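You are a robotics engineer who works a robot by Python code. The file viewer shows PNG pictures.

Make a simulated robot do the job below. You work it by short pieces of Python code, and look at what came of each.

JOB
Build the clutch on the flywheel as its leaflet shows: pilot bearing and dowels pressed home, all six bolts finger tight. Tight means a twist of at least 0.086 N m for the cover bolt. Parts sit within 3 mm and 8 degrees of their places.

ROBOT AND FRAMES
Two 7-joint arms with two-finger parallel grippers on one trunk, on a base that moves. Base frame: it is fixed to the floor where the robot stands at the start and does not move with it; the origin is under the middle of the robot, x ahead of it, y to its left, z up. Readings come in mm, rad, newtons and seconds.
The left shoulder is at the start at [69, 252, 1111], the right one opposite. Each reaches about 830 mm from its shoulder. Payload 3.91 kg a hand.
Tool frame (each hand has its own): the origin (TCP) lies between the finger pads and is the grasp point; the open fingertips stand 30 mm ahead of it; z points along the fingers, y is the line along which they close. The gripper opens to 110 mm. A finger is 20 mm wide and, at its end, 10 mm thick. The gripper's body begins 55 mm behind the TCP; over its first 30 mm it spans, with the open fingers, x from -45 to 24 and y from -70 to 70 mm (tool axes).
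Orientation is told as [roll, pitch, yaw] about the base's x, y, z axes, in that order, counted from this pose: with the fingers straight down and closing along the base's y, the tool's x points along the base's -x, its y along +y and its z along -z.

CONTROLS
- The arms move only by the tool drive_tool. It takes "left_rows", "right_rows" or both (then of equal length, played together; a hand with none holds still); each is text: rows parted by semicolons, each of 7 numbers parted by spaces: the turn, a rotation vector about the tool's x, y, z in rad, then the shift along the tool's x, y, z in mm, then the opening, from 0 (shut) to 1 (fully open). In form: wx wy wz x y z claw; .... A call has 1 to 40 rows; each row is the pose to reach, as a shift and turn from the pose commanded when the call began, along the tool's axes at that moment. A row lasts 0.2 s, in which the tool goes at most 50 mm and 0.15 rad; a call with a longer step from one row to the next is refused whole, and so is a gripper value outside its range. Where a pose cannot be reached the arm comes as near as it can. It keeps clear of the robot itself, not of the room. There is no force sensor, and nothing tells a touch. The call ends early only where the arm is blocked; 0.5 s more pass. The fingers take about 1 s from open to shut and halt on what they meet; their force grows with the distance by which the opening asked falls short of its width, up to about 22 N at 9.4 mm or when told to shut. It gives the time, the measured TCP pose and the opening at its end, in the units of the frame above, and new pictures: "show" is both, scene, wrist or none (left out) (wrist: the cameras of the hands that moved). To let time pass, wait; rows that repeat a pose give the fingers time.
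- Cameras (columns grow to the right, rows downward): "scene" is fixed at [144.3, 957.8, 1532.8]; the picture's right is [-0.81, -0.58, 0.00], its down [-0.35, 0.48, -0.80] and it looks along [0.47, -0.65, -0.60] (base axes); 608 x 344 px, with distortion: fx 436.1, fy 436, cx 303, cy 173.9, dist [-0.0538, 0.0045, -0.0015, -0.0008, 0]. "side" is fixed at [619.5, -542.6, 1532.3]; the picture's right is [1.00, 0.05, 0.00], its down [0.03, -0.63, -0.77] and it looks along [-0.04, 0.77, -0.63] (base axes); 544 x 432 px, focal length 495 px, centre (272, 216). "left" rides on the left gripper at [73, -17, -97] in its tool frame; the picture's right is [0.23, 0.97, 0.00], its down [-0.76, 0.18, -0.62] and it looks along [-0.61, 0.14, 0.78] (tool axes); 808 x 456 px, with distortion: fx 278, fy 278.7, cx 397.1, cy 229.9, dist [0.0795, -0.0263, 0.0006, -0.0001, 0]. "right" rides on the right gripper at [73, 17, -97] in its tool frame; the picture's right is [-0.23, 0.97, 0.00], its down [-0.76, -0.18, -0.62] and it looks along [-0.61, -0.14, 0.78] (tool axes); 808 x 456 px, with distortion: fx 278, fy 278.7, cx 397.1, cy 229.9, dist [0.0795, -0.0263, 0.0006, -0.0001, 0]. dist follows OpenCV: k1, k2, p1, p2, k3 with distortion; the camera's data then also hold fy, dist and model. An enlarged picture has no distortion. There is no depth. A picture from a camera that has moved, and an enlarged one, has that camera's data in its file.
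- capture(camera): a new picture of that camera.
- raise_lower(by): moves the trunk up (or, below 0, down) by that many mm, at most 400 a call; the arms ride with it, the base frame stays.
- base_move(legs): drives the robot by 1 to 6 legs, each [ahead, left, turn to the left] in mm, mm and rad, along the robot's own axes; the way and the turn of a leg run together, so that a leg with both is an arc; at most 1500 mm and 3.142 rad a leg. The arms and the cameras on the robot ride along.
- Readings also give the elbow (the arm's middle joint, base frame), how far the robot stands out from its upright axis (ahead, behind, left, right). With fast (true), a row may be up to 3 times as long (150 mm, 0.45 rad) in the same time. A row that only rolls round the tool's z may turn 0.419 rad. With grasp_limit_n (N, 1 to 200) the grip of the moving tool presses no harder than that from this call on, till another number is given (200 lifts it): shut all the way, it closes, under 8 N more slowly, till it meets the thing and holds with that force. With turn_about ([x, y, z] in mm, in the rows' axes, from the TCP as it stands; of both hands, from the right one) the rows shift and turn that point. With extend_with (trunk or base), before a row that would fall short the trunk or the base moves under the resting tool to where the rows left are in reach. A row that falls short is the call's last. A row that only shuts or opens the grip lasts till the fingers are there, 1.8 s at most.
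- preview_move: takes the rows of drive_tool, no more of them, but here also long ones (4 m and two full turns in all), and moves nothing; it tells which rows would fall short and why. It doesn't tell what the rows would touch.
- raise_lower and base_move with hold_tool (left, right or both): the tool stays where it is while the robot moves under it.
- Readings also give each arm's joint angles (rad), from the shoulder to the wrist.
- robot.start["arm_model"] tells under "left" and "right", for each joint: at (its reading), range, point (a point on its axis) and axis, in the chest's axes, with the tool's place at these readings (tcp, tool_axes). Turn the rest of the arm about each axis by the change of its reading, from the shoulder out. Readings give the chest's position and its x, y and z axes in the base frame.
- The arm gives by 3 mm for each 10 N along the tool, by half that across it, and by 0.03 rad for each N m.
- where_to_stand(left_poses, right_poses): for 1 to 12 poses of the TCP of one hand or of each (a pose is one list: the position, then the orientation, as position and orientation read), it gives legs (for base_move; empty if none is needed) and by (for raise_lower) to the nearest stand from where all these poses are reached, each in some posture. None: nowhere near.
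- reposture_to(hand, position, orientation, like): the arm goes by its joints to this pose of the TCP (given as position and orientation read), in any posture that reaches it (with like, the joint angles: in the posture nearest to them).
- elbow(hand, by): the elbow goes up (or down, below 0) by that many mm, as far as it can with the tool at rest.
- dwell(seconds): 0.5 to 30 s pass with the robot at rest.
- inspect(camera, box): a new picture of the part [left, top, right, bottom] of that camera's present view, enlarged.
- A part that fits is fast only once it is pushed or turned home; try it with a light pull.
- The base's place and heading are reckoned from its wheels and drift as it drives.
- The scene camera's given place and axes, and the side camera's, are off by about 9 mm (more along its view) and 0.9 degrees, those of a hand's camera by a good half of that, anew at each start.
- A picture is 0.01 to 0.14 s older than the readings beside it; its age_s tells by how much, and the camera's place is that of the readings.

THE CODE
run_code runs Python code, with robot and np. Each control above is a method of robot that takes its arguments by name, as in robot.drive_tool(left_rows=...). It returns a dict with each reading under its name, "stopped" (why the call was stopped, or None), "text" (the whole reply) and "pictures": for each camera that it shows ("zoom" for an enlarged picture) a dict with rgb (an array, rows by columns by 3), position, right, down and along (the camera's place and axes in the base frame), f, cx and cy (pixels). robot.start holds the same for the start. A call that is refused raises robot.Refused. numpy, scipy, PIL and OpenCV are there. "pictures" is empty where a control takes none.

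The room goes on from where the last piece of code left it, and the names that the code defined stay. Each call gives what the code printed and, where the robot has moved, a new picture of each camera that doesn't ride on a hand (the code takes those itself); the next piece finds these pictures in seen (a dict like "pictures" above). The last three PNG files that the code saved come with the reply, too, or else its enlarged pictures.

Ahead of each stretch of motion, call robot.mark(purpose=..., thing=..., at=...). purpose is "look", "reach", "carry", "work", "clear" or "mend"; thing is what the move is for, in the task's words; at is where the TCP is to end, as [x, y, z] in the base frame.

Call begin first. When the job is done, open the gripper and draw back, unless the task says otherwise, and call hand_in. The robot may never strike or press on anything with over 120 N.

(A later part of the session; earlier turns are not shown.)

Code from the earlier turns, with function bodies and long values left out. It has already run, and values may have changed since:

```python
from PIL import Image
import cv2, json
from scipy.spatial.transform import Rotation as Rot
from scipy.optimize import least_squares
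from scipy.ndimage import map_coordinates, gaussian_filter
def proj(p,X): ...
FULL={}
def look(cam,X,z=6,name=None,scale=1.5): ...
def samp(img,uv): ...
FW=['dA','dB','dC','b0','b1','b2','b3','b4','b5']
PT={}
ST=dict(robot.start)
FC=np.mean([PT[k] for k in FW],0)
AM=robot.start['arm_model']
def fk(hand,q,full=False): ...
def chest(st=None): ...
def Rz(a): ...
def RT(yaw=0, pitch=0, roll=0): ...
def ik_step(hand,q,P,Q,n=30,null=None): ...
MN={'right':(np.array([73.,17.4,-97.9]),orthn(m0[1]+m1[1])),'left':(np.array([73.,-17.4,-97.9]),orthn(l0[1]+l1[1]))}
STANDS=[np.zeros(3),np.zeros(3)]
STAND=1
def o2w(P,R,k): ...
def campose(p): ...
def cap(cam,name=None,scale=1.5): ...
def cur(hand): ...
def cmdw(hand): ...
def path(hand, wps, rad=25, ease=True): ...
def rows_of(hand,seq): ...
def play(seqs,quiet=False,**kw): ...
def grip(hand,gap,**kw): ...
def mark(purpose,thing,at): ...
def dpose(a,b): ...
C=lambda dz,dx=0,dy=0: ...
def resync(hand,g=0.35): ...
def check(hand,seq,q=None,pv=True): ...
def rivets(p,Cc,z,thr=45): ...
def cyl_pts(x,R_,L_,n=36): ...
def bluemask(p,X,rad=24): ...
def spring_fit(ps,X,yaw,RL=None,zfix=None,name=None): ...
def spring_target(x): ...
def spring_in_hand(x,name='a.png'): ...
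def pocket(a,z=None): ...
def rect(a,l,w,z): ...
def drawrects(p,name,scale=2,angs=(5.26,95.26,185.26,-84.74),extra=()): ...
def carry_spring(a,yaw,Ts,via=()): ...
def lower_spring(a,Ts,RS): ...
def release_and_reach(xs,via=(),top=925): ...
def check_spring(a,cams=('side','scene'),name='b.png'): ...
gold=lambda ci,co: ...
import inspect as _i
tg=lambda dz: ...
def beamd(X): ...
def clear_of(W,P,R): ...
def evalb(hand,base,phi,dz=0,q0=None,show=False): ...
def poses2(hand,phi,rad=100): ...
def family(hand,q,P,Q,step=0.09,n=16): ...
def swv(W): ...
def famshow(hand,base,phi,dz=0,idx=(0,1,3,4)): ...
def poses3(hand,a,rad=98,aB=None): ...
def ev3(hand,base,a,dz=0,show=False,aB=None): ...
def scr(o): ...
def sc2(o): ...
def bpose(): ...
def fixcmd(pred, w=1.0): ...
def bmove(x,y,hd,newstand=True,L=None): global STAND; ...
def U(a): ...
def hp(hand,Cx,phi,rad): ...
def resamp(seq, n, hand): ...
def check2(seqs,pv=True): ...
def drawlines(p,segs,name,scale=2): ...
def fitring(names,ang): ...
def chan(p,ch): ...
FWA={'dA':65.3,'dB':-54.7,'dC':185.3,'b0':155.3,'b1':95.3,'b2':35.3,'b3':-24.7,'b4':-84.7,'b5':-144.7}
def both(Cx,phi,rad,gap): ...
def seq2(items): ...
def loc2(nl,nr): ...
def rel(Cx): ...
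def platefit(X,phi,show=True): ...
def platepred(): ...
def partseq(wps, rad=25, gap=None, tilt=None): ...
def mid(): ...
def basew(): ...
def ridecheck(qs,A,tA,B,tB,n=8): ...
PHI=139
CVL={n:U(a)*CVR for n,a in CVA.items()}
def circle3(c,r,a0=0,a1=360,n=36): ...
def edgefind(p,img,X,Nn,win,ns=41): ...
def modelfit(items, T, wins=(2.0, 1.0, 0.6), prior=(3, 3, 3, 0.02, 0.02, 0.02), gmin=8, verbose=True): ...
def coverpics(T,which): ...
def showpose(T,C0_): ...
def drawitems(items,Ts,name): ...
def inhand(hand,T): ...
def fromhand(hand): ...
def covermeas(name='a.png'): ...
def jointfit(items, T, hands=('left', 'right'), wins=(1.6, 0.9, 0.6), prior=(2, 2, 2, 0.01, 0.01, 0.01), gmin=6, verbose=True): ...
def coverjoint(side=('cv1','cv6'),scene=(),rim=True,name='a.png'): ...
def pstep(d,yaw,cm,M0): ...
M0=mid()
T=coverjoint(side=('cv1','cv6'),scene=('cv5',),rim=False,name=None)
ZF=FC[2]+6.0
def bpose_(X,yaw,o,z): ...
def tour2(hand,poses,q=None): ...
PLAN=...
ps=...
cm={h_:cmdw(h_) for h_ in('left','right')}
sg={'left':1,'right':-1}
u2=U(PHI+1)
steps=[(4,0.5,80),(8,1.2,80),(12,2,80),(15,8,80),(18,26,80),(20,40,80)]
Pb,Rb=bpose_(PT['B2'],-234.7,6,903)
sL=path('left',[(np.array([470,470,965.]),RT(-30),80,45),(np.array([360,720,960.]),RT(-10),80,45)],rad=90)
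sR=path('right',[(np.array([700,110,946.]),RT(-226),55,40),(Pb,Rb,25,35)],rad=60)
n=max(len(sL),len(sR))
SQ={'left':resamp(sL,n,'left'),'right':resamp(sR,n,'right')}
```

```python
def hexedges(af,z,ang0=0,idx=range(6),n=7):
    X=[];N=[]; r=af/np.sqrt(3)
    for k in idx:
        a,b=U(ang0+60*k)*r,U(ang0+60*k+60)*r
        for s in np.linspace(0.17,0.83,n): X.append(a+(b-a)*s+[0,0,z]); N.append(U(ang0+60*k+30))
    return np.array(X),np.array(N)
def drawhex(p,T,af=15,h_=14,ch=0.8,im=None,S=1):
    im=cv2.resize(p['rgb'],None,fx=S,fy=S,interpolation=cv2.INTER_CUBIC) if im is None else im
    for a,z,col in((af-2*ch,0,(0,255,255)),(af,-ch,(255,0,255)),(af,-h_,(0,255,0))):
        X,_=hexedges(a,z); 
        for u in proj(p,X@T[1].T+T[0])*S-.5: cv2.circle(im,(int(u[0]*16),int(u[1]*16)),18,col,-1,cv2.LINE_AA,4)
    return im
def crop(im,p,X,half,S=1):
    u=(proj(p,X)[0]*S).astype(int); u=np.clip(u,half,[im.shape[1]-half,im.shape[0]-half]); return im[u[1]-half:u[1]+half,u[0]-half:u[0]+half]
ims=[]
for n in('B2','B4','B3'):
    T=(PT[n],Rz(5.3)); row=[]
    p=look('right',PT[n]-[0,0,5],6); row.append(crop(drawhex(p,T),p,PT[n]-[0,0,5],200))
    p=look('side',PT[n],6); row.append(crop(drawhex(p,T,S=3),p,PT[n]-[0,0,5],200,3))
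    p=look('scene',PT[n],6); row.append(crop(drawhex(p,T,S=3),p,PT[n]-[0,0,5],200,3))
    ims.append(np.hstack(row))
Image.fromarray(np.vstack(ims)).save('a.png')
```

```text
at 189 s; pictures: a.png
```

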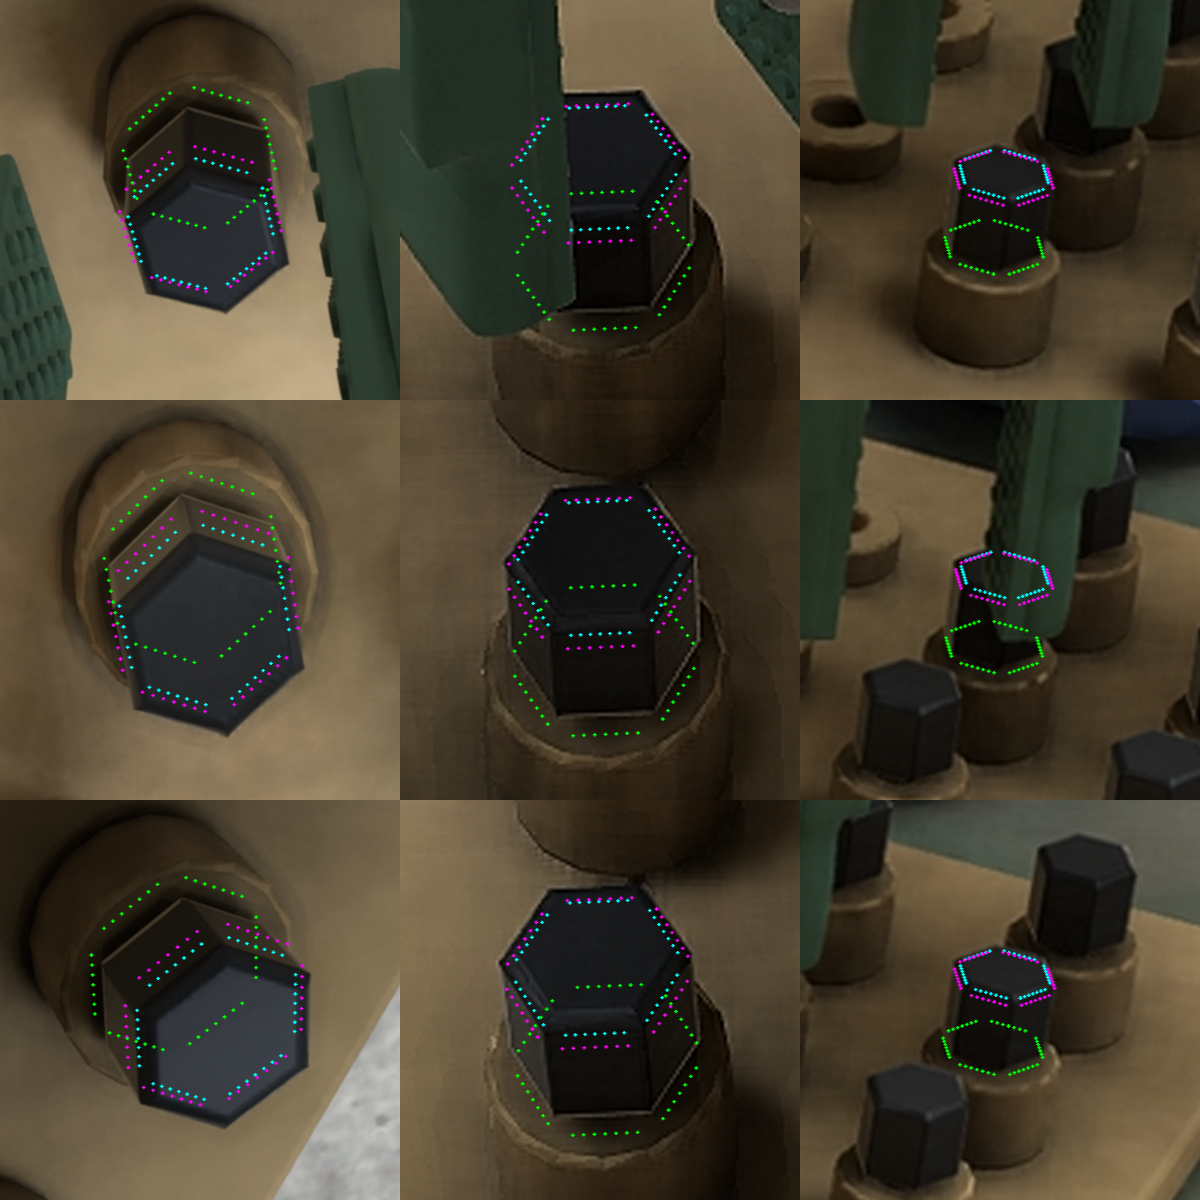

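```python
BD=dict(af=15.0,h=14.0,ch=0.8,rs=4.0,ls=12.0)
def boltsamples(cl,D,shank=False,bottom=True,n=7):
    # cl: camera in the bolt's frame (origin top centre, corners at 0,60,..); returns a function of the sizes giving points, and tangents
    S=[]; vis=[(cl-(U(60*k+30)*D['af']/2+[0,0,-7]))@U(60*k+30)>0 for k in range(6)]
    for k in range(6):
        for s in np.linspace(0.17,0.83,n):
            d=(U(60*k)*(1-s)+U(60*k+60)*s)/np.sqrt(3); t=U(60*k+120); v=cl-d*D['af']
            if vis[k]:
                if v@U(60*k+30)>0.2*np.linalg.norm(v):
                    S.append(('o',d,t,0.4))
                    if bottom: S.append(('b',d,t,1))
            else: S.append(('i' if -v@U(60*k+30)>v[2] else 'o',d,t,1))
        if vis[k]!=vis[k-1]:
            for s in np.linspace(0.15,0.85,n): S.append((('v',s),U(60*k)/np.sqrt(3),np.array([0,0,1.]),1))
    if shank:
        a=np.degrees(np.arctan2(cl[1],cl[0]))
        for sg in(-1,1):
            for s in np.linspace(0.62,0.88,5): S.append((('s',s),U(a+sg*88),np.array([0,0,1.]),1))
    def pts(D):
        out=[]
        for k,d,t,w in S:
            if k=='o': out.append(d*D['af']-[0,0,D['ch']])
            elif k=='i': out.append(d*(D['af']-2*D['ch']))
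            elif k=='b': out.append(d*D['af']-[0,0,D['h']])
            elif k[0]=='v': out.append(d*D['af']-[0,0,D['h']*k[1]])
            else: out.append(d*D['rs']-[0,0,D['h']+D['ls']*k[1]])
        return np.array(out)
    return pts,np.array([s[2] for s in S]),np.array([s[3] for s in S])
def isgreen(p): a=p['rgb'].astype(float); return (a[...,1]>1.15*a[...,0]+2)&(a[...,1]>1.08*a[...,2]+1)
def boltfit(ps,T,prior=(1.5,1.5,1.0,.01,.01,.1),dims=(),shank=False,wins=(1.8,1.0,0.5),bottom=True,verbose=True):
    imgs=[[gaussian_filter(np.sqrt(p['rgb'][...,k].astype(float))*16,0.7) for k in range(3)] for p in ps]
    gm=[cv2.dilate(cv2.erode(isgreen(p).astype('u1'),np.ones((2,2))),np.ones((5,5))).astype(float) for p in ps]
    pr=np.r_[prior,[0.5]*len(dims)]; x=np.zeros(len(pr)); cps=[campose(p) for p in ps]
    def pose(x):
        D=dict(BD)
        for i,k in enumerate(dims): D[k]+=x[6+i]
        return T[0]+x[:3],Rot.from_rotvec([x[3],x[4],0]).as_matrix()@Rot.from_rotvec([0,0,x[5]]).as_matrix()@T[1],D
    for win in wins:
        c,R,D=pose(x); ob=[]
        for p,im,g_,(cc,Rc) in zip(ps,imgs,gm,cps):
            f,t,w=boltsamples((cc-c)@R,D,shank,bottom); X=f(D)@R.T+c; Nn=np.cross(t@R.T,X-cc); Nn/=np.linalg.norm(Nn,axis=1)[:,None]
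            off,g,ok=edgefind(p,im,X,Nn,win); E=X+off[:,None]*Nn
            ok&=(g>6)&(np.nan_to_num(samp(g_,proj(p,E)),nan=1)<0.3)&(np.nan_to_num(samp(g_,proj(p,X)),nan=1)<0.3)
            ob.append((f,ok,E,Nn,w*(1 if p['cam'] in MN else 0.5)))
        def res(x,raw=False):
            c,R,D=pose(x); out=[(((f(D)@R.T+c-E)*Nn).sum(1)*(1 if raw else w/0.08))[ok] for f,ok,E,Nn,w in ob]
            return out if raw else np.concatenate(out+[x/pr])
        x=least_squares(res,x,loss='cauchy',x_scale=pr,max_nfev=30).x
    c,R,D=pose(x); q=[(p['cam'][:2],len(e),round(float(np.median(abs(e))),2) if len(e) else None) for p,e in zip(ps,res(x,True))]
    if verbose: print('bolt',c,'yaw %.1f'%np.degrees(np.arctan2(R[1,0],R[0,0])),'tilt',(R[:2,2]*1e3).round(0),q,{k:round(D[k],2) for k in dims})
    boltfit.q=q; boltfit.D=D
    return c,R
BT={}; ims=[]
for n,cams in(('B2',('right','scene','side')),('B4',('right','side')),('B3',('right','side','scene')),('B5',('right','side','scene')),('B1',('right','side','scene')),('B6',('side','scene'))):
    T=(PT[n]+[0,1,0.8],Rz(5.3)); ps=[look(c,PT[n]-[0,0,5],6) for c in cams]
    BT[n]=boltfit(ps,T,dims=('af','h','ch'),prior=(1.5,1.5,1.0,.002,.002,.1))
    if len(cams)==3 and len(ims)<3: ims.append(np.hstack([crop(drawhex(p,BT[n],boltfit.D['af'],boltfit.D['h'],boltfit.D['ch'],S=1 if p['cam'] in MN else 3),p,PT[n]-[0,0,5],200,1 if p['cam'] in MN else 3) for p in ps]))
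Image.fromarray(np.vstack(ims)).save('a.png')
```

```text
bolt [556.42 -49.49 863.51] yaw 5.4 tilt [ 0. -1.] [('ri', 62, 0.05), ('sc', 43, 0.18), ('si', 27, 0.3)] {'af': np.float64(14.5), 'h': np.float64(13.62), 'ch': np.float64(0.62)}
bolt [560.93 -90.1  864.05] yaw 4.4 tilt [-6. -0.] [('ri', 50, 0.04), ('si', 77, 0.1)] {'af': np.float64(14.32), 'h': np.float64(13.65), 'ch': np.float64(0.94)}
bolt [519.16 -93.23 863.35] yaw 9.2 tilt [-1. -0.] [('ri', 45, 0.13), ('si', 67, 0.1), ('sc', 52, 0.14)] {'af': np.float64(14.1), 'h': np.float64(14.17), 'ch': np.float64(0.85)}
bolt [ 522.74 -132.91  863.06] yaw 8.2 tilt [-0.  1.] [('ri', 55, 0.23), ('si', 66, 0.13), ('sc', 66, 0.08)] {'af': np.float64(14.07), 'h': np.float64(13.71), 'ch': np.float64(0.68)}
bolt [515.52 -53.8  863.09] yaw 2.9 tilt [-0.  0.] [('ri', 25, 0.37), ('si', 58, 0.16), ('sc', 55, 0.15)] {'af': np.float64(14.64), 'h': np.float64(13.66), 'ch': np.float64(0.56)}
bolt [ 564.63 -129.32  863.24] yaw 4.5 tilt [-0. -0.] [('si', 73, 0.09), ('sc', 23, 0.07)] {'af': np.float64(14.34), 'h': np.float64(13.84), 'ch': np.float64(0.83)}
at 189 s; pictures: a.png
```

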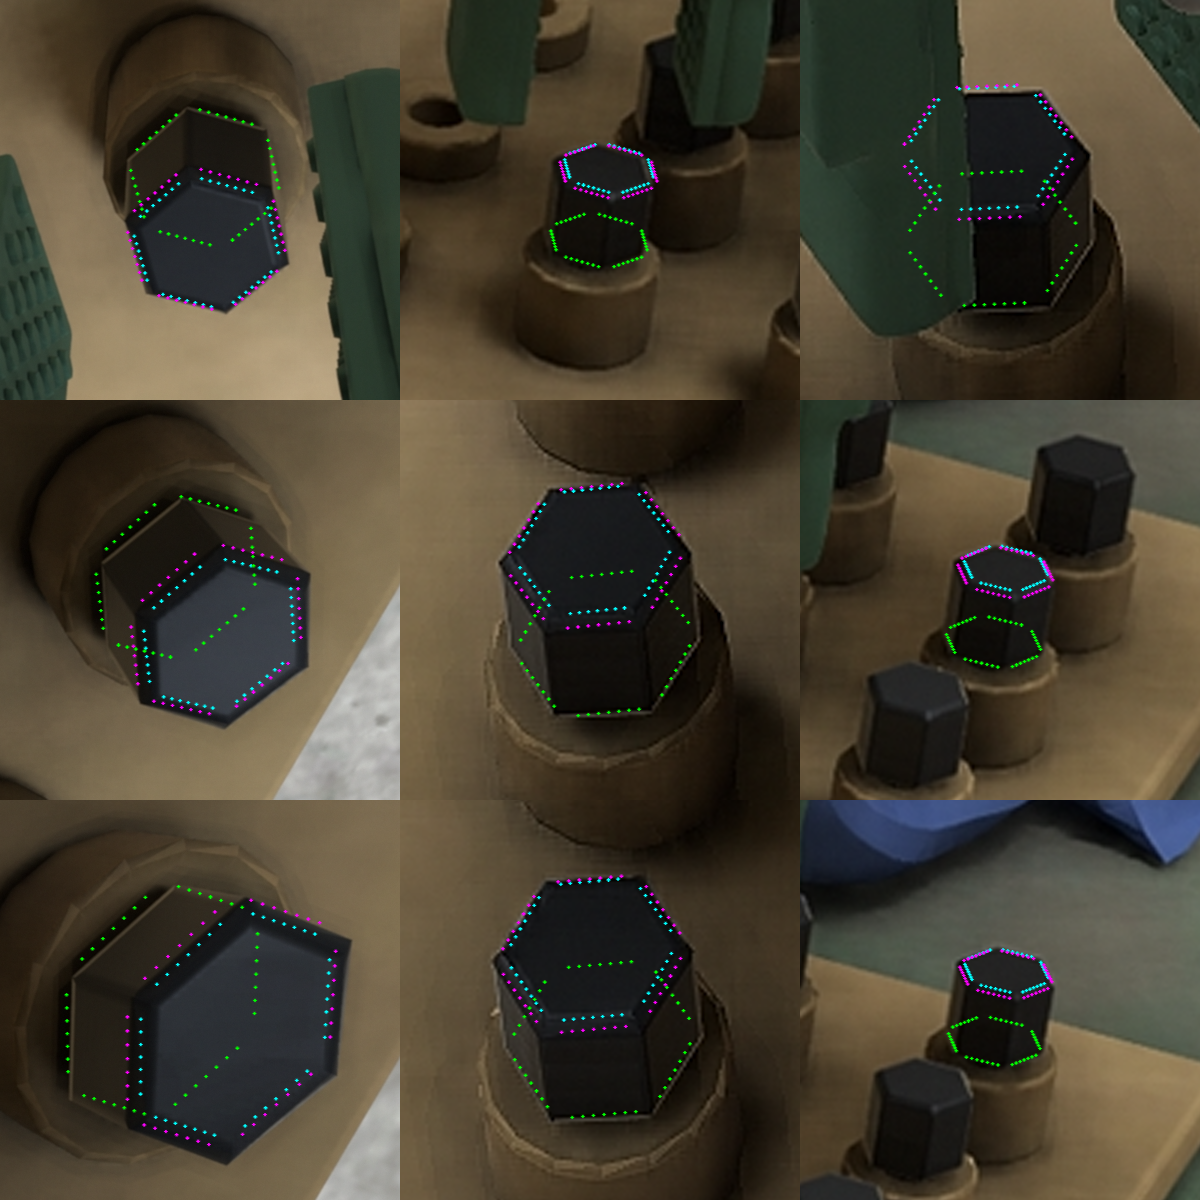

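```python
BD.update(af=14.5,h=13.75,ch=0.75)
for n in('B1','B2','B3','B4','B5','B6'):
    T=(np.r_[PT[n][:2]+[0,0.7],863.1],Rz(5.3)); ps=[look(c,PT[n]-[0,0,5],6) for c in('side','scene')]
    BT[n]=boltfit(ps,T,prior=(1.5,1.5,0.5,.001,.001,.03),wins=(1.5,0.9,0.6))
print()
for n in('B2','B3','B4','B5'):
    T=boltfit([look('right',PT[n]-[0,0,5],6)],BT[n],prior=(1.5,1.5,1.5,.003,.003,.05)); print('   d',T[0]-BT[n][0])
    if n=='B2': Tb=T
P,R=cur('right'); print(R.T@(Tb[0]-P))
```

```text
bolt [515.58 -53.65 863.12] yaw 5.8 tilt [-0. -0.] [('si', 73, 0.13), ('sc', 61, 0.23)] {}
bolt [557.33 -49.88 862.99] yaw 8.3 tilt [ 0. -0.] [('si', 42, 0.13), ('sc', 66, 0.11)] {}
bolt [519.28 -93.4  863.11] yaw 5.7 tilt [-0. -0.] [('si', 74, 0.12), ('sc', 58, 0.18)] {}
bolt [561.02 -89.47 862.9 ] yaw 4.2 tilt [-0. -0.] [('si', 77, 0.16), ('sc', 25, 0.12)] {}
bolt [ 522.93 -132.99  862.9 ] yaw 4.6 tilt [ 0. -0.] [('si', 62, 0.14), ('sc', 69, 0.12)] {}
bolt [ 564.71 -129.3   863.14] yaw 4.2 tilt [-0. -0.] [('si', 73, 0.14), ('sc', 24, 0.1)] {}

bolt [556.51 -49.9  864.18] yaw 5.4 tilt [  0. -18.] [('ri', 62, 0.03)] {}
   d [-0.82 -0.02  1.19]
bolt [518.28 -92.92 863.28] yaw 5.8 tilt [ 0. -0.] [('ri', 47, 0.04)] {}
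   d [-1.    0.48  0.16]
bolt [560.25 -89.3  864.23] yaw 6.0 tilt [ 8. -2.] [('ri', 66, 0.03)] {}
   d [-0.77  0.17  1.33]
bolt [ 522.69 -132.51  864.5 ] yaw 5.5 tilt [16. -0.] [('ri', 70, 0.02)] {}
   d [-0.24  0.48  1.6 ]
[-7.63  0.66 38.01]
at 189 s; pictures: 1505_zoom.png, 1506_zoom.png, 1507_zoom.png
```

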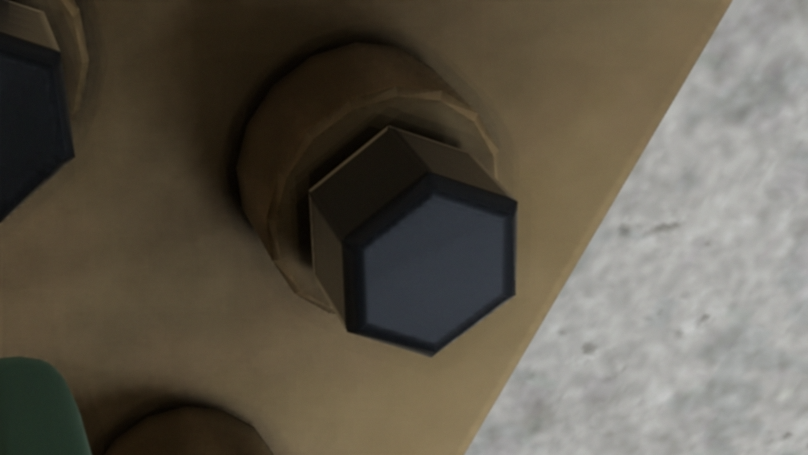

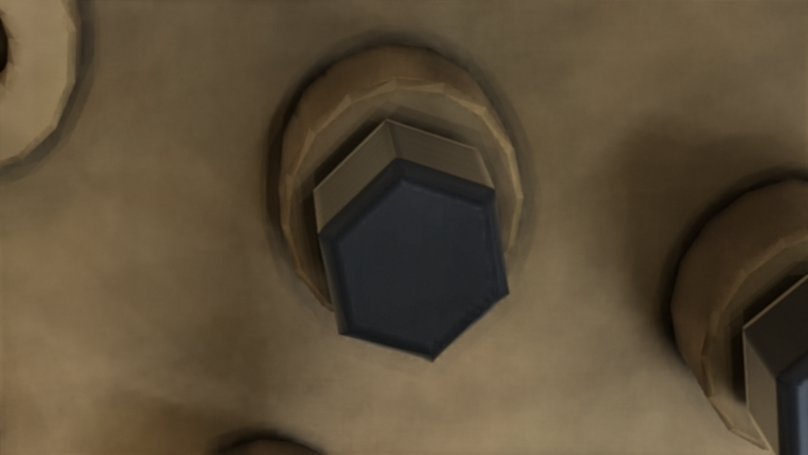

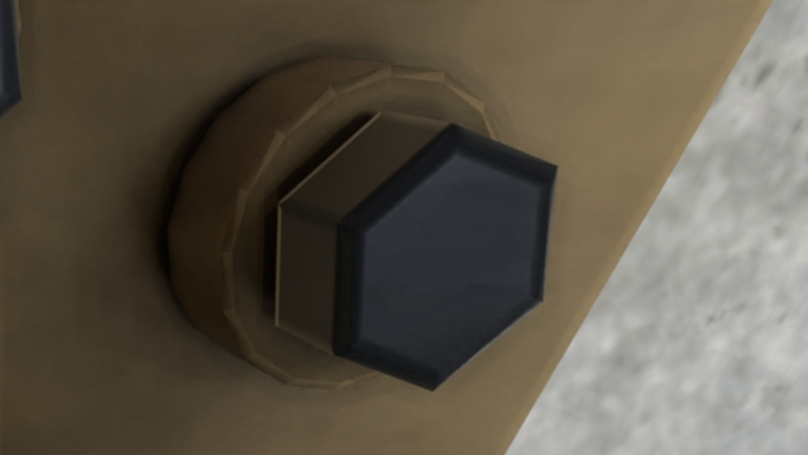

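```python
src=_i.getsource(boltfit).replace("return out if raw else np.concatenate(out+[x/pr])","return out if raw else np.concatenate([rob(o) for o in out]+[x/pr])").replace("loss='cauchy',","")
rob=lambda e: np.sign(e)*np.sqrt(np.log1p(e*e))
exec(src)
for n in BT: BT[n]=(np.r_[BT[n][0][:2],863.05],Rz(5.3)); PT[n]=BT[n][0].copy()
def boltseen(n):
    cap('right'); T=boltfit([look('right',BT[n][0]-[0,0,5],6)],BT[n],prior=(1.5,1.5,0.9,.003,.003,.03)); P,R=cur('right'); v=R.T@(T[0]-P); print(' in tool',v); return v
v=boltseen('B2')
OB=6.5; GZ=21.5
P,R=cmdw('right'); Pg=P+R@(v-[-OB,0,GZ])
play({'right':[(Pg+[0,0,8],R,25/110),(Pg,R,23/110)]})
grip('right',0)
cap('right'); P,R=cur('right'); Tb=boltfit([look('right',P+R@[-OB,0,GZ+5],6,'a.png')],(P+R@[-OB,0,GZ],Rz(5.3)),prior=(1.5,0.3,0.9,.02,.02,.03)); print(R.T@(Tb[0]-P))
```

```text
bolt [556.38 -49.5  863.59] yaw 5.6 tilt [-0. -2.] [('ri', 61, 0.05)] {}
 in tool [-8.03  0.52 38.61]
right t 190.0 at [561.85 -57.79 885.3 ] err [ 2.35 -3.53 -0.59] mrad [ 0.3 -2.2  0.9] gap 23.2 q [ 1.66  1.58 -1.26  1.95 -1.61  1.46  1.52] elb [ 290. -190. 1106.]
right t 190.6 at [561.75 -57.79 885.2 ] err [ 2.25 -3.53 -0.69] mrad [ 0.3 -2.2  0.9] gap 13.7 q [ 1.66  1.58 -1.26  1.95 -1.61  1.46  1.52] elb [ 290. -190. 1106.]
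bolt [556.77 -51.42 864.06] yaw 5.4 tilt [ -4. -25.] [('ri', 39, 0.02)] {}
[-7.38  0.3  20.31]
at 191 s; pictures: scene, side, a.png
```

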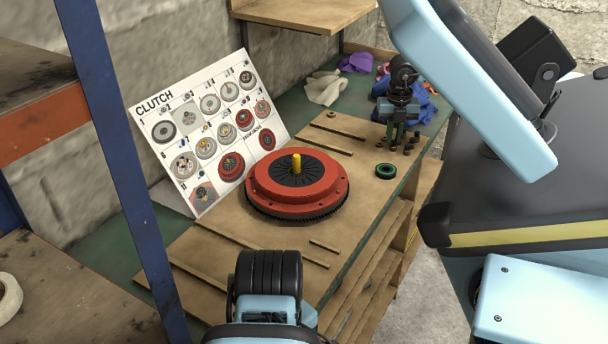

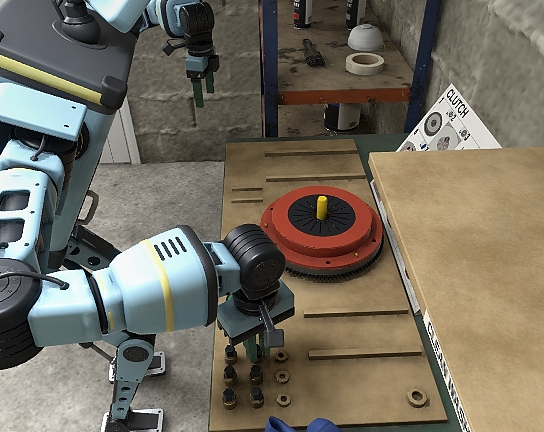

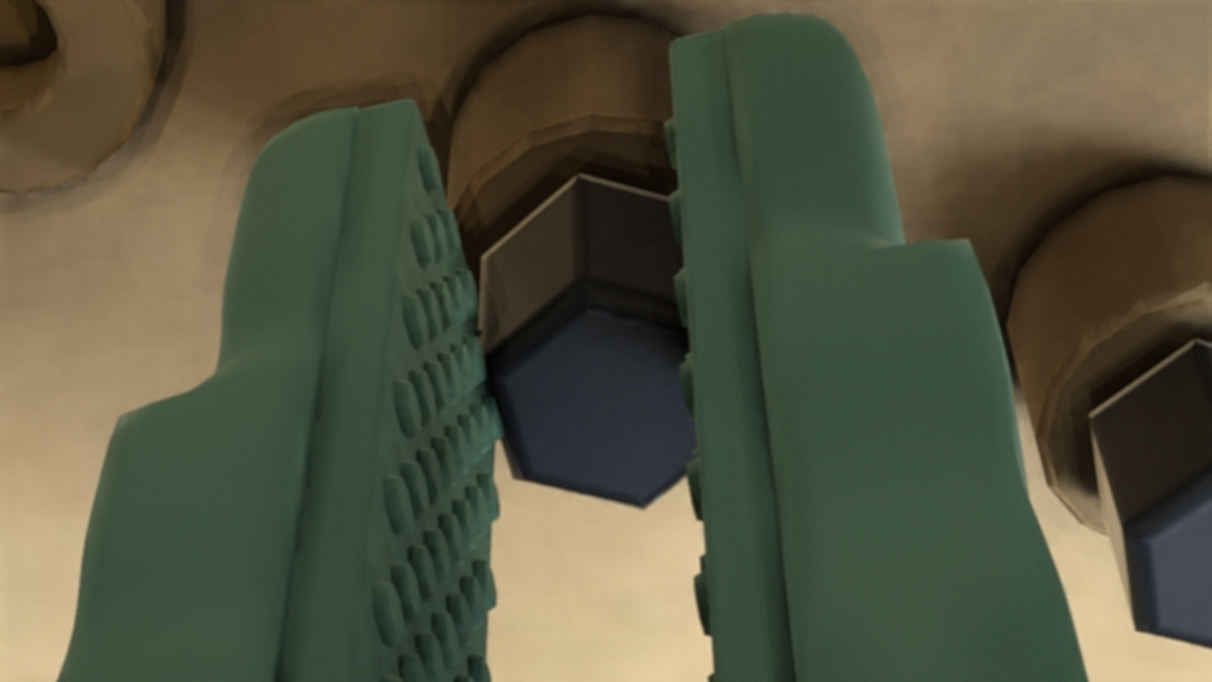

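```python
def safe(seq,lim=15,hand='right'):
    q,ms,mp=check(hand,seq,pv=False); assert ms>lim and mp>lim,(ms,mp)
    t=robot.preview_move(**{hand+'_rows':rows_of(hand,seq)})['text']; assert 'every row is in reach' in t,t
GB=np.array([-7.3,0,20.5])
HN='b4'; YI=-234.7; RI=RT(YI)
def tcpfor(top,R): return np.array(top,float)-R@GB
P0,R0=cmdw('right')
Ph=tcpfor(np.r_[PT[HN][:2],ZF+13.75+17.6+4],RI)
seq=path('right',[(P0+[0,0,26],R0,None,16),(Ph+np.r_[(P0-Ph)[:2]*0.2,13],RI,None,42),(Ph+[0,0,9],RI,None,30),(Ph,RI,None,14)],rad=14)
safe(seq)
mark('carry','cover bolt',Ph-[0,0,15])
play({'right':seq})
cap('right','a.png'); cap('side'); cap('scene'); X=np.r_[PT[HN][:2],ZF+14]
look('right',X,4.5,'b.png'); look('side',X,6,'c.png',2);
```

```text
rows 10 clear of shelf 29 post 531 joint margin 0.28 err 0 q [ 1.95  0.92 -1.36  1.6  -1.65  1.68  1.81] elbow [ 464.  -73. 1087.] 
right t 193.1 at [688.69 136.79 925.5 ] err [ 1.58 -1.68 -1.44] mrad [ 0.3 -2.2 -1.1] gap 13.7 q [ 1.89  0.91 -1.27  1.6  -1.69  1.72  1.8 ] elb [ 465.  -68. 1074.]
at 193 s; pictures: scene, side, a.png, b.png, c.png
```

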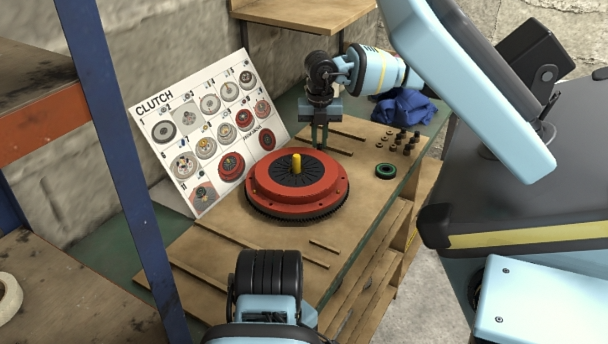

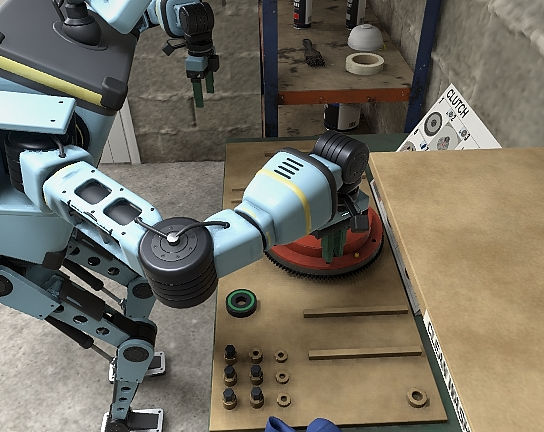

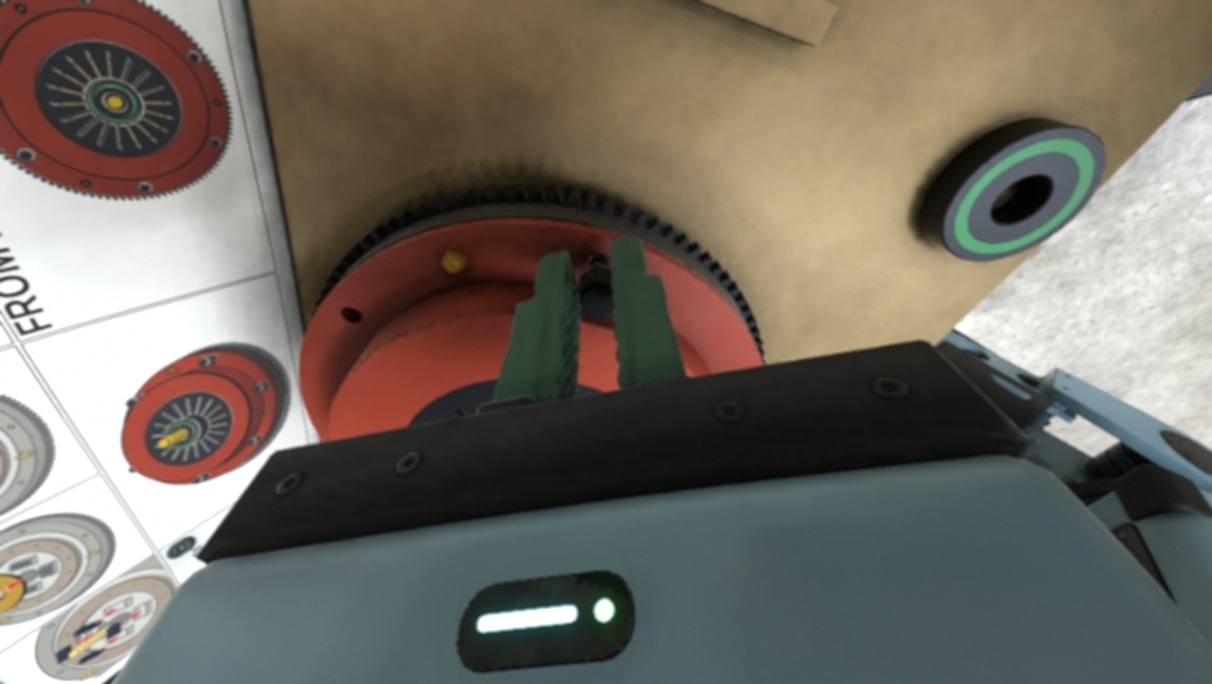

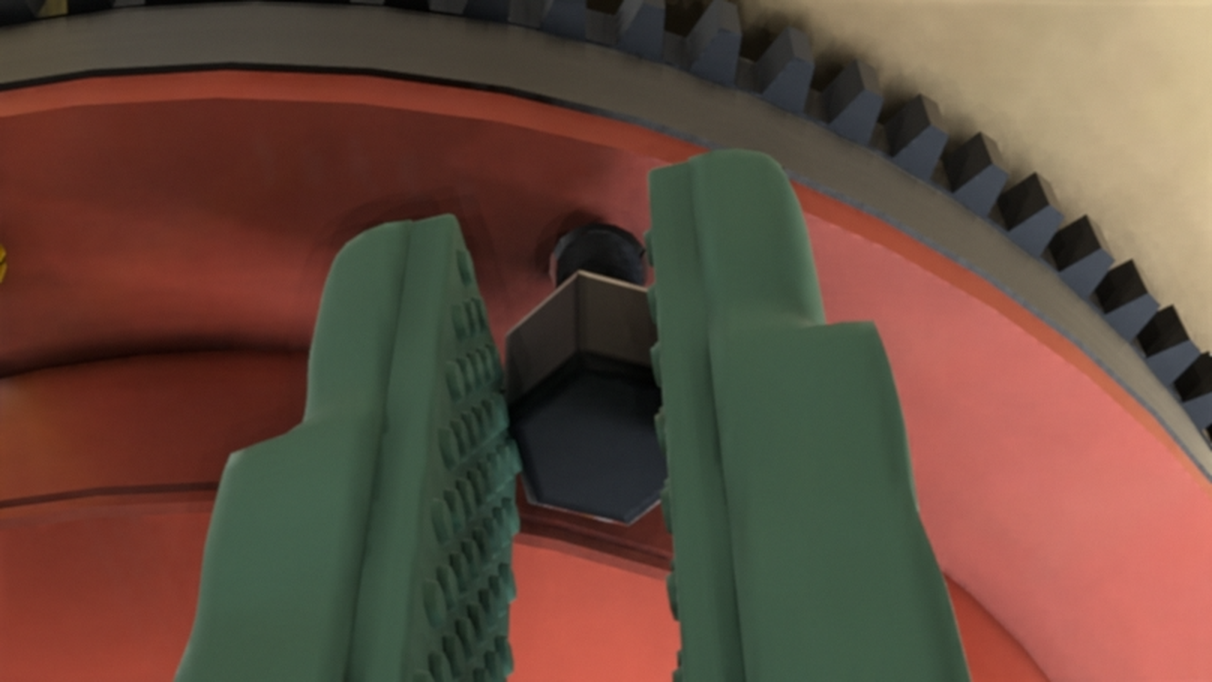

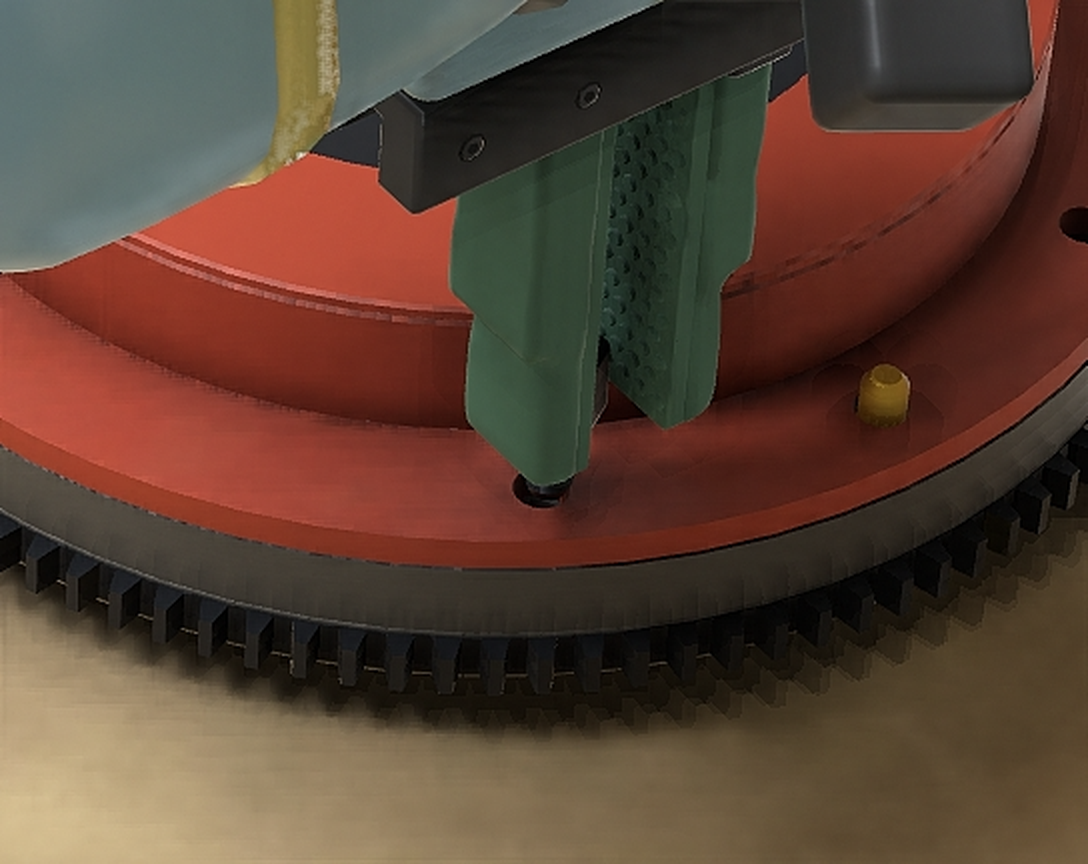

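```python
CH={'b0':'cv3','b1':'cv9','b2':'cv7','b3':'cv6','b4':'cv1','b5':'cv5'}
T0=(np.r_[FC[:2]+[0.3,-0.1],ZF],Rz(0.1))
its=coverpics(T0,{'scene':['cv3','cv9','cv7','cv5'],'side':['cv6']})
its.append((look('scene',C(33),6),*circle3([0,0,26.85],70.3,20,250,60),1))
CVT=modelfit(its,T0,wins=(1,0.7,0.6),prior=(.5,.5,.2,.001,.001,.003)); showpose(CVT,FC)
CVT=(np.r_[CVT[0][:2],ZF],Rz(np.degrees(Rot.from_matrix(CVT[1]).as_rotvec()[2])))
HP={n:CVT[0]+CVT[1]@CVL[m] for n,m in CH.items()}; print({n:(HP[n]-PT[n]).round(2) for n in HP})
FILLED=set()
def seenby(cam,X,margin=12):
    # is the point in the hand camera's free view (not behind the gripper)?
    c,R=campose(FULL[cam]); Y=(X-c)@R; ok=(Y[:,2]>30)&(abs(Y[:,0])<1.45*Y[:,2])&(abs(Y[:,1])<0.85*Y[:,2]); uv=proj(FULL[cam],X)
    u,v=uv.T; edge=np.where(u<130,400,np.where(u<180,375-(u-130)*1.5,np.where(u<620,300-(u-180)*0.168,np.where(u<690,226+(u-620),296))))
    return ok&(u>margin)&(u<808-margin)&(v>margin)&(v<edge-margin)
def handloc(skip=(),verbose=True,name=None):
    cap('right'); items=[]; G=cv2.dilate(cv2.erode(isgreen(FULL['right']).astype('u1'),np.ones((3,3))),np.ones((9,9))).astype(float)
    def add_(X,Nn,z,w,fing=True):
        ok=seenby('right',X)
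        if fing: ok&=np.nan_to_num(samp(G,proj(FULL['right'],X)),nan=1)<0.2
        if ok.sum()>=10: items.append((look('right',X[ok].mean(0),z),X[ok],Nn[ok],w,'w'))
    if 'rel' not in FILLED: add_(*circle3(PT['rel'],24.25,n=40),2.5,0.7,False)
    cc=campose(FULL['right'])[0]; a=np.degrees(np.arctan2(cc[1]-FC[1],cc[0]-FC[0])); dcam=np.linalg.norm((cc-FC)[:2])
    for n,X in HP.items():
        if n in FILLED or n in skip: continue
        d=cc-X; t=26.8/d[2]
        if np.linalg.norm((X+d*t-FC)[:2])>108: add_(*circle3(X,4.55),6,1)
    add_(*circle3(CVT[0]+[0,0,26.85],70.3,a-70,a+70,60),2,1)
    if dcam>150: add_(*circle3(CVT[0],127.75,a-35,a+35,50),2.2,0.7)
    jointfit(items,(np.zeros(3),np.eye(3)),hands=('right',),wins=(2.2,1.1,0.6),verbose=verbose)
    if name: drawitems([it[:4] for it in items],[(np.zeros(3),np.eye(3))]*len(items),name)
    print('true-cmd',dpose(cur('right'),cmdw('right')))
handloc(skip=('b4',),name='a.png')
P,R=cur('right'); pb=look('right',P+R@(GB+[0,0,12]),6)
Tb=boltfit([pb],(P+R@GB,Rz(5.3)),prior=(1.,0.3,0.9,.02,.02,.03)); print('in tool',R.T@(Tb[0]-P),'off hole',Tb[0]-PT[HN])
im=drawhex(pb,Tb,14.5,13.75,0.75,S=2)
for L_,col in((14,(255,255,0)),(18,(255,0,0))):
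    X,_=circle3([0,0,-13.75-L_],4.0)
    for u in proj(pb,X@Tb[1].T+Tb[0])*2-.5: cv2.circle(im,(int(u[0]*16),int(u[1]*16)),14,col,-1,cv2.LINE_AA,4)
X,_=circle3(HP[HN],4.55)
for u in proj(pb,X)*2-.5: cv2.circle(im,(int(u[0]*16),int(u[1]*16)),14,(255,255,255),-1,cv2.LINE_AA,4)
gam=lambda a:(255*(a/255.)**0.55).astype('u1')
Image.fromarray(gam(np.hstack([crop(im,pb,P+R@(GB+[0,0,15]),330,2),crop(cv2.resize(pb['rgb'],None,fx=2,fy=2,interpolation=cv2.INTER_CUBIC),pb,P+R@(GB+[0,0,15]),330,2)]))).save('b.png')
```

```text
fit [(36, -0.1, 0.1), (34, -0.04, 0.07), (36, -0.07, 0.09), (36, -0.13, 0.13), (36, 0.01, 0.05), (60, -0.03, 0.06)]
centre [-0.29  0.75  6.02] tilt mrad [-0.85 -0.05] yaw deg 0.18
{'b0': array([-0.5 ,  0.36,  5.98]), 'b1': array([-0.74,  0.74,  5.99]), 'b2': array([-0.52,  1.08,  6.02]), 'b3': array([-0.1 ,  1.16,  6.  ]), 'b4': array([0.11, 0.76, 6.01]), 'b5': array([-0.07,  0.44,  6.02])}
fit [('riw', 40, -0.01, 0.05), ('riw', 36, 0.0, 0.02), ('riw', 13, -0.02, 0.07), ('riw', 45, -0.03, 0.06)]
d [[ 0.22 -0.56  1.05  1.81  1.14  0.31]]
true-cmd [ 1.43 -1.98 -1.03  2.9  -2.16 -1.23]
bolt [683.98 142.62 905.4 ] yaw 6.7 tilt [ 24. -12.] [('ri', 37, 0.04)] {}
in tool [-7.61  0.27 20.52] off hole [ 1.08 -1.81 40.32]
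at 193 s; pictures: a.png, b.png
```

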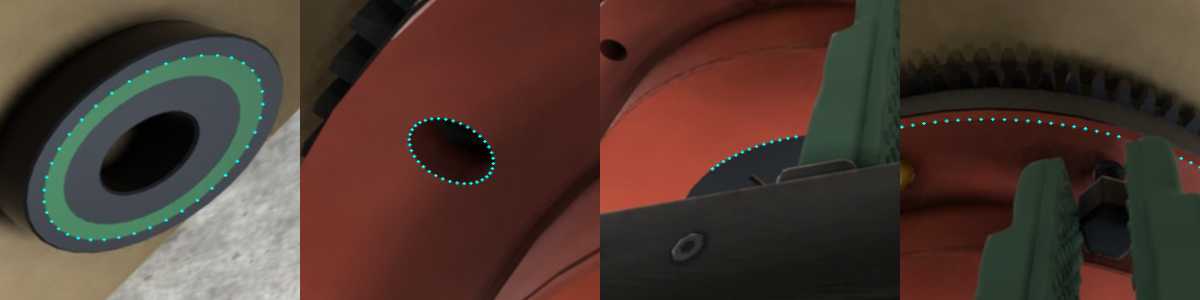

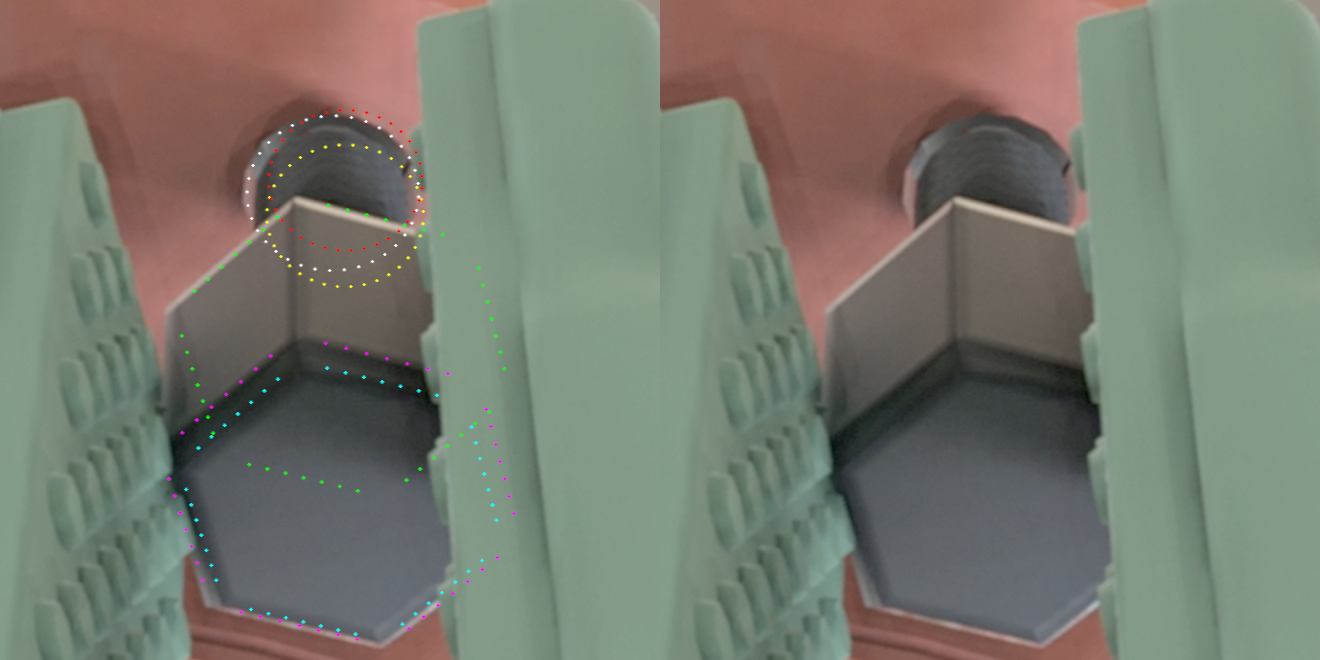

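```python
BD['ls']=16.0
def hexyaw(R): return np.degrees(np.arctan2(R[1,0],R[0,0]))
def boltinhand(G=None,name=None,shank=True,dims=()):
    P,R=cur('right'); G=GB if G is None else G; pb=look('right',P+R@(G+[0,0,12]),6)
    Rb=R@np.diag([1.,-1,-1])
    Tb=boltfit([pb],(P+R@G,Rb),prior=(1.,0.25,0.7,.003,.003,.03),shank=shank,dims=dims,wins=(1.2,0.7,0.45),verbose=False); v=R.T@(Tb[0]-P)
    if name:
        im=drawhex(pb,Tb,14.5,13.75,0.75,S=2); X,_=circle3([0,0,-13.75-16],4.0)
        for u in proj(pb,X@Tb[1].T+Tb[0])*2-.5: cv2.circle(im,(int(u[0]*16),int(u[1]*16)),14,(255,255,0),-1,cv2.LINE_AA,4)
        Image.fromarray(gam(crop(im,pb,P+R@(G+[0,0,15]),330,2))).save(name)
    print('bolt in tool',v,'off hole',Tb[0]-PT[HN],'turn in grip %.1f'%hexyaw(Rb.T@Tb[1]),boltfit.q,{k:round(boltfit.D[k],2) for k in dims})
    return v,Tb
v,Tb=boltinhand(name='a.png',dims=('h','ch','rs'))
v,Tb=boltinhand()
GB=v.copy()
aim=(PT[HN]+HP[HN])[:2]/2*0+PT[HN][:2]+(HP[HN]-PT[HN])[:2]*0.4
d=np.r_[aim-Tb[0][:2],0]; print(d)
P,R=cmdw('right'); dz=Tb[0][2]-(ZF+13.75+8.5)
play({'right':[(P+d*f+[0,0,-z],R,0) for f,z in((0.9,1.5),(1,4),(1,8),(1,dz))]})
handloc(skip=('b4',),verbose=False); v,Tb=boltinhand(name='b.png',shank=False)
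cap('side'); look('side',np.r_[PT[HN][:2],ZF+8],6,'c.png',2);
```

```text
bolt in tool [-7.57  0.37 20.29] off hole [ 1.02 -1.91 40.55] turn in grip 1.1 [('ri', 42, 0.06)] {'h': np.float64(13.57), 'ch': np.float64(0.83), 'rs': np.float64(4.07)}
bolt in tool [-7.72  0.32 20.56] off hole [ 0.98 -1.75 40.28] turn in grip 1.6 [('ri', 43, 0.09)] {}
[-0.93  2.05  0.  ]
right t 194.2 at [686.49 138.29 918.7 ] err [ 0.31 -2.23  3.78] mrad [ 2.7 -5.5  0.9] gap 13.7 q [ 1.87  0.91 -1.28  1.6  -1.7   1.7   1.81] elb [ 464.  -69. 1073.]
true-cmd [ 0.66 -1.38  3.09  3.92 -2.35 -0.04]
bolt in tool [-7.37  0.25 19.81] off hole [-0.47  0.67 33.12] turn in grip 0.2 [('ri', 37, 0.03)] {}
at 194 s; pictures: scene, side, a.png, b.png, c.png
```

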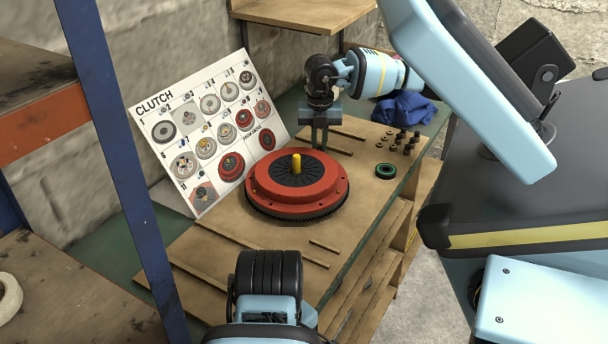

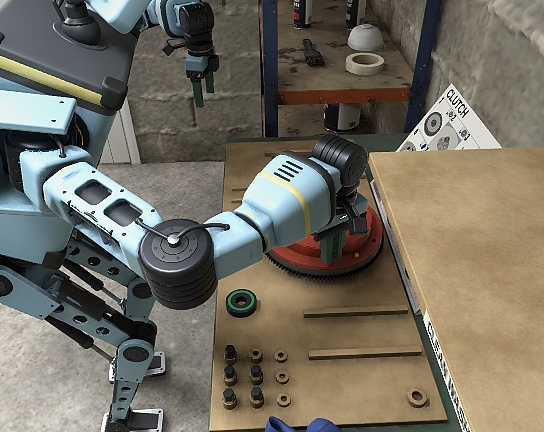

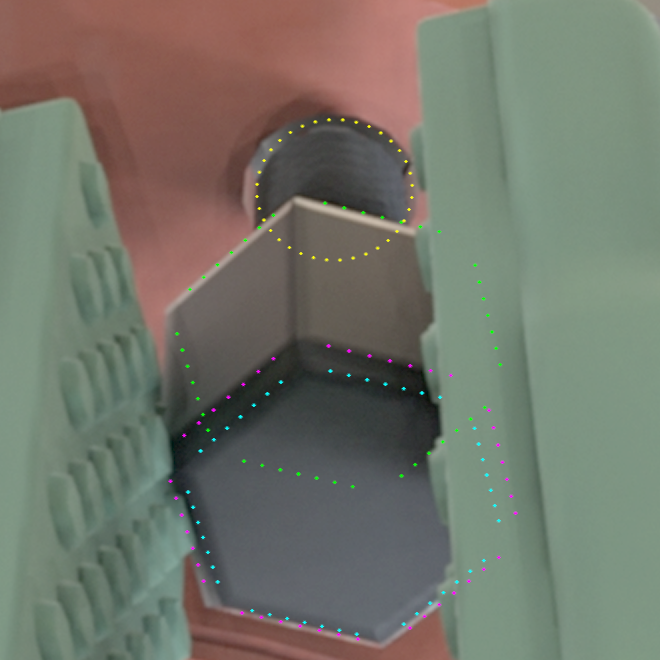

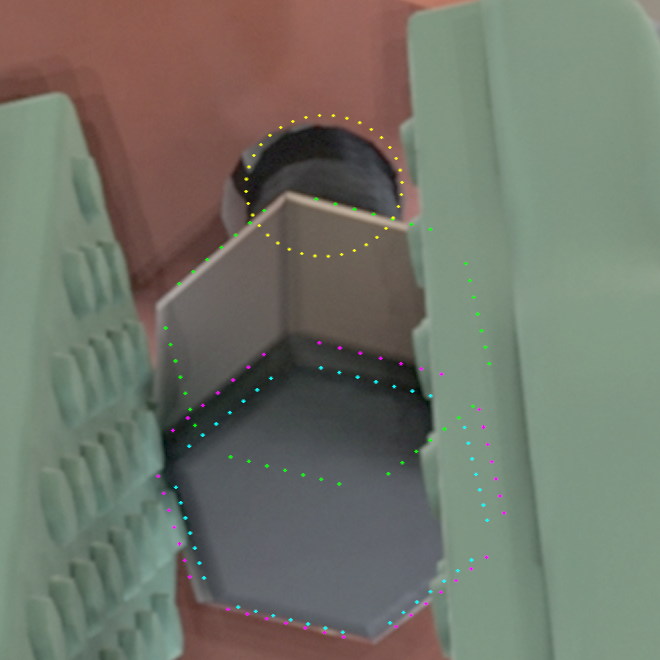

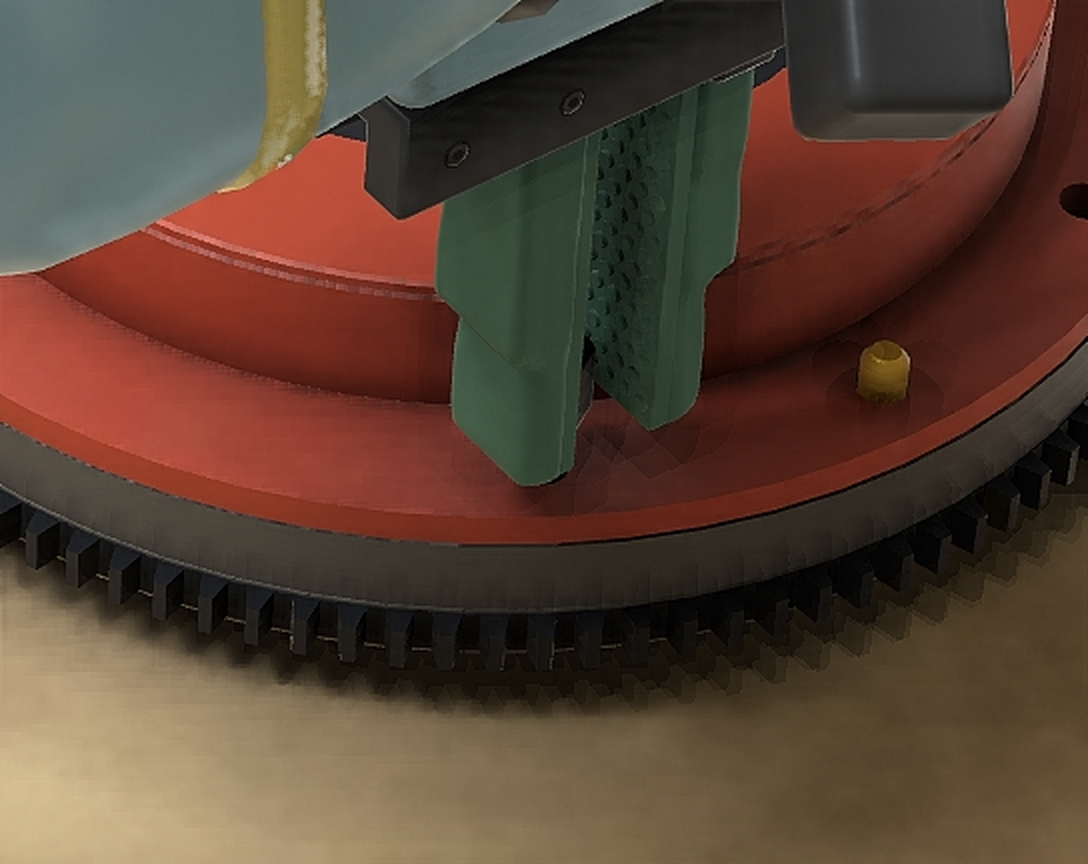

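```python
handloc(skip=('b4',),name='c.png')
P,R=cur('right'); X=HP[HN]+[0,0,3]
p=look('right',X,10); S=1.6
im=gam(cv2.resize(p['rgb'],None,fx=S,fy=S,interpolation=cv2.INTER_CUBIC)); raw=im.copy()
def dots(im,p,X,col,S,r=14):
    for u in proj(p,X)*S-.5: cv2.circle(im,(int(u[0]*16),int(u[1]*16)),r,col,-1,cv2.LINE_AA,4)
dots(im,p,circle3(HP[HN],4.55)[0],(255,255,255),S)
for L_,col in((10,(0,255,0)),(12,(255,255,0)),(14,(255,0,0))): dots(im,p,circle3(Tb[0]-[0,0,13.75+L_],4.0)[0],col,S)
Image.fromarray(np.hstack([crop(im,p,X,330,S),crop(raw,p,X,330,S)])).save('a.png')
cap('side'); cap('scene')
p=look('side',PT['B2']-[0,0,18],9,'b.png',2)
```

```text
fit [('riw', 40, -0.02, 0.05), ('riw', 36, 0.01, 0.02), ('riw', 10, -0.04, 0.05), ('riw', 44, -0.02, 0.05)]
d [[ 0.65  0.37 -0.38  0.42  3.33 -0.43]]
true-cmd [ 0.73 -1.35  3.03  4.59 -1.63  0.16]
at 194 s; pictures: c.png, a.png, b.png
```

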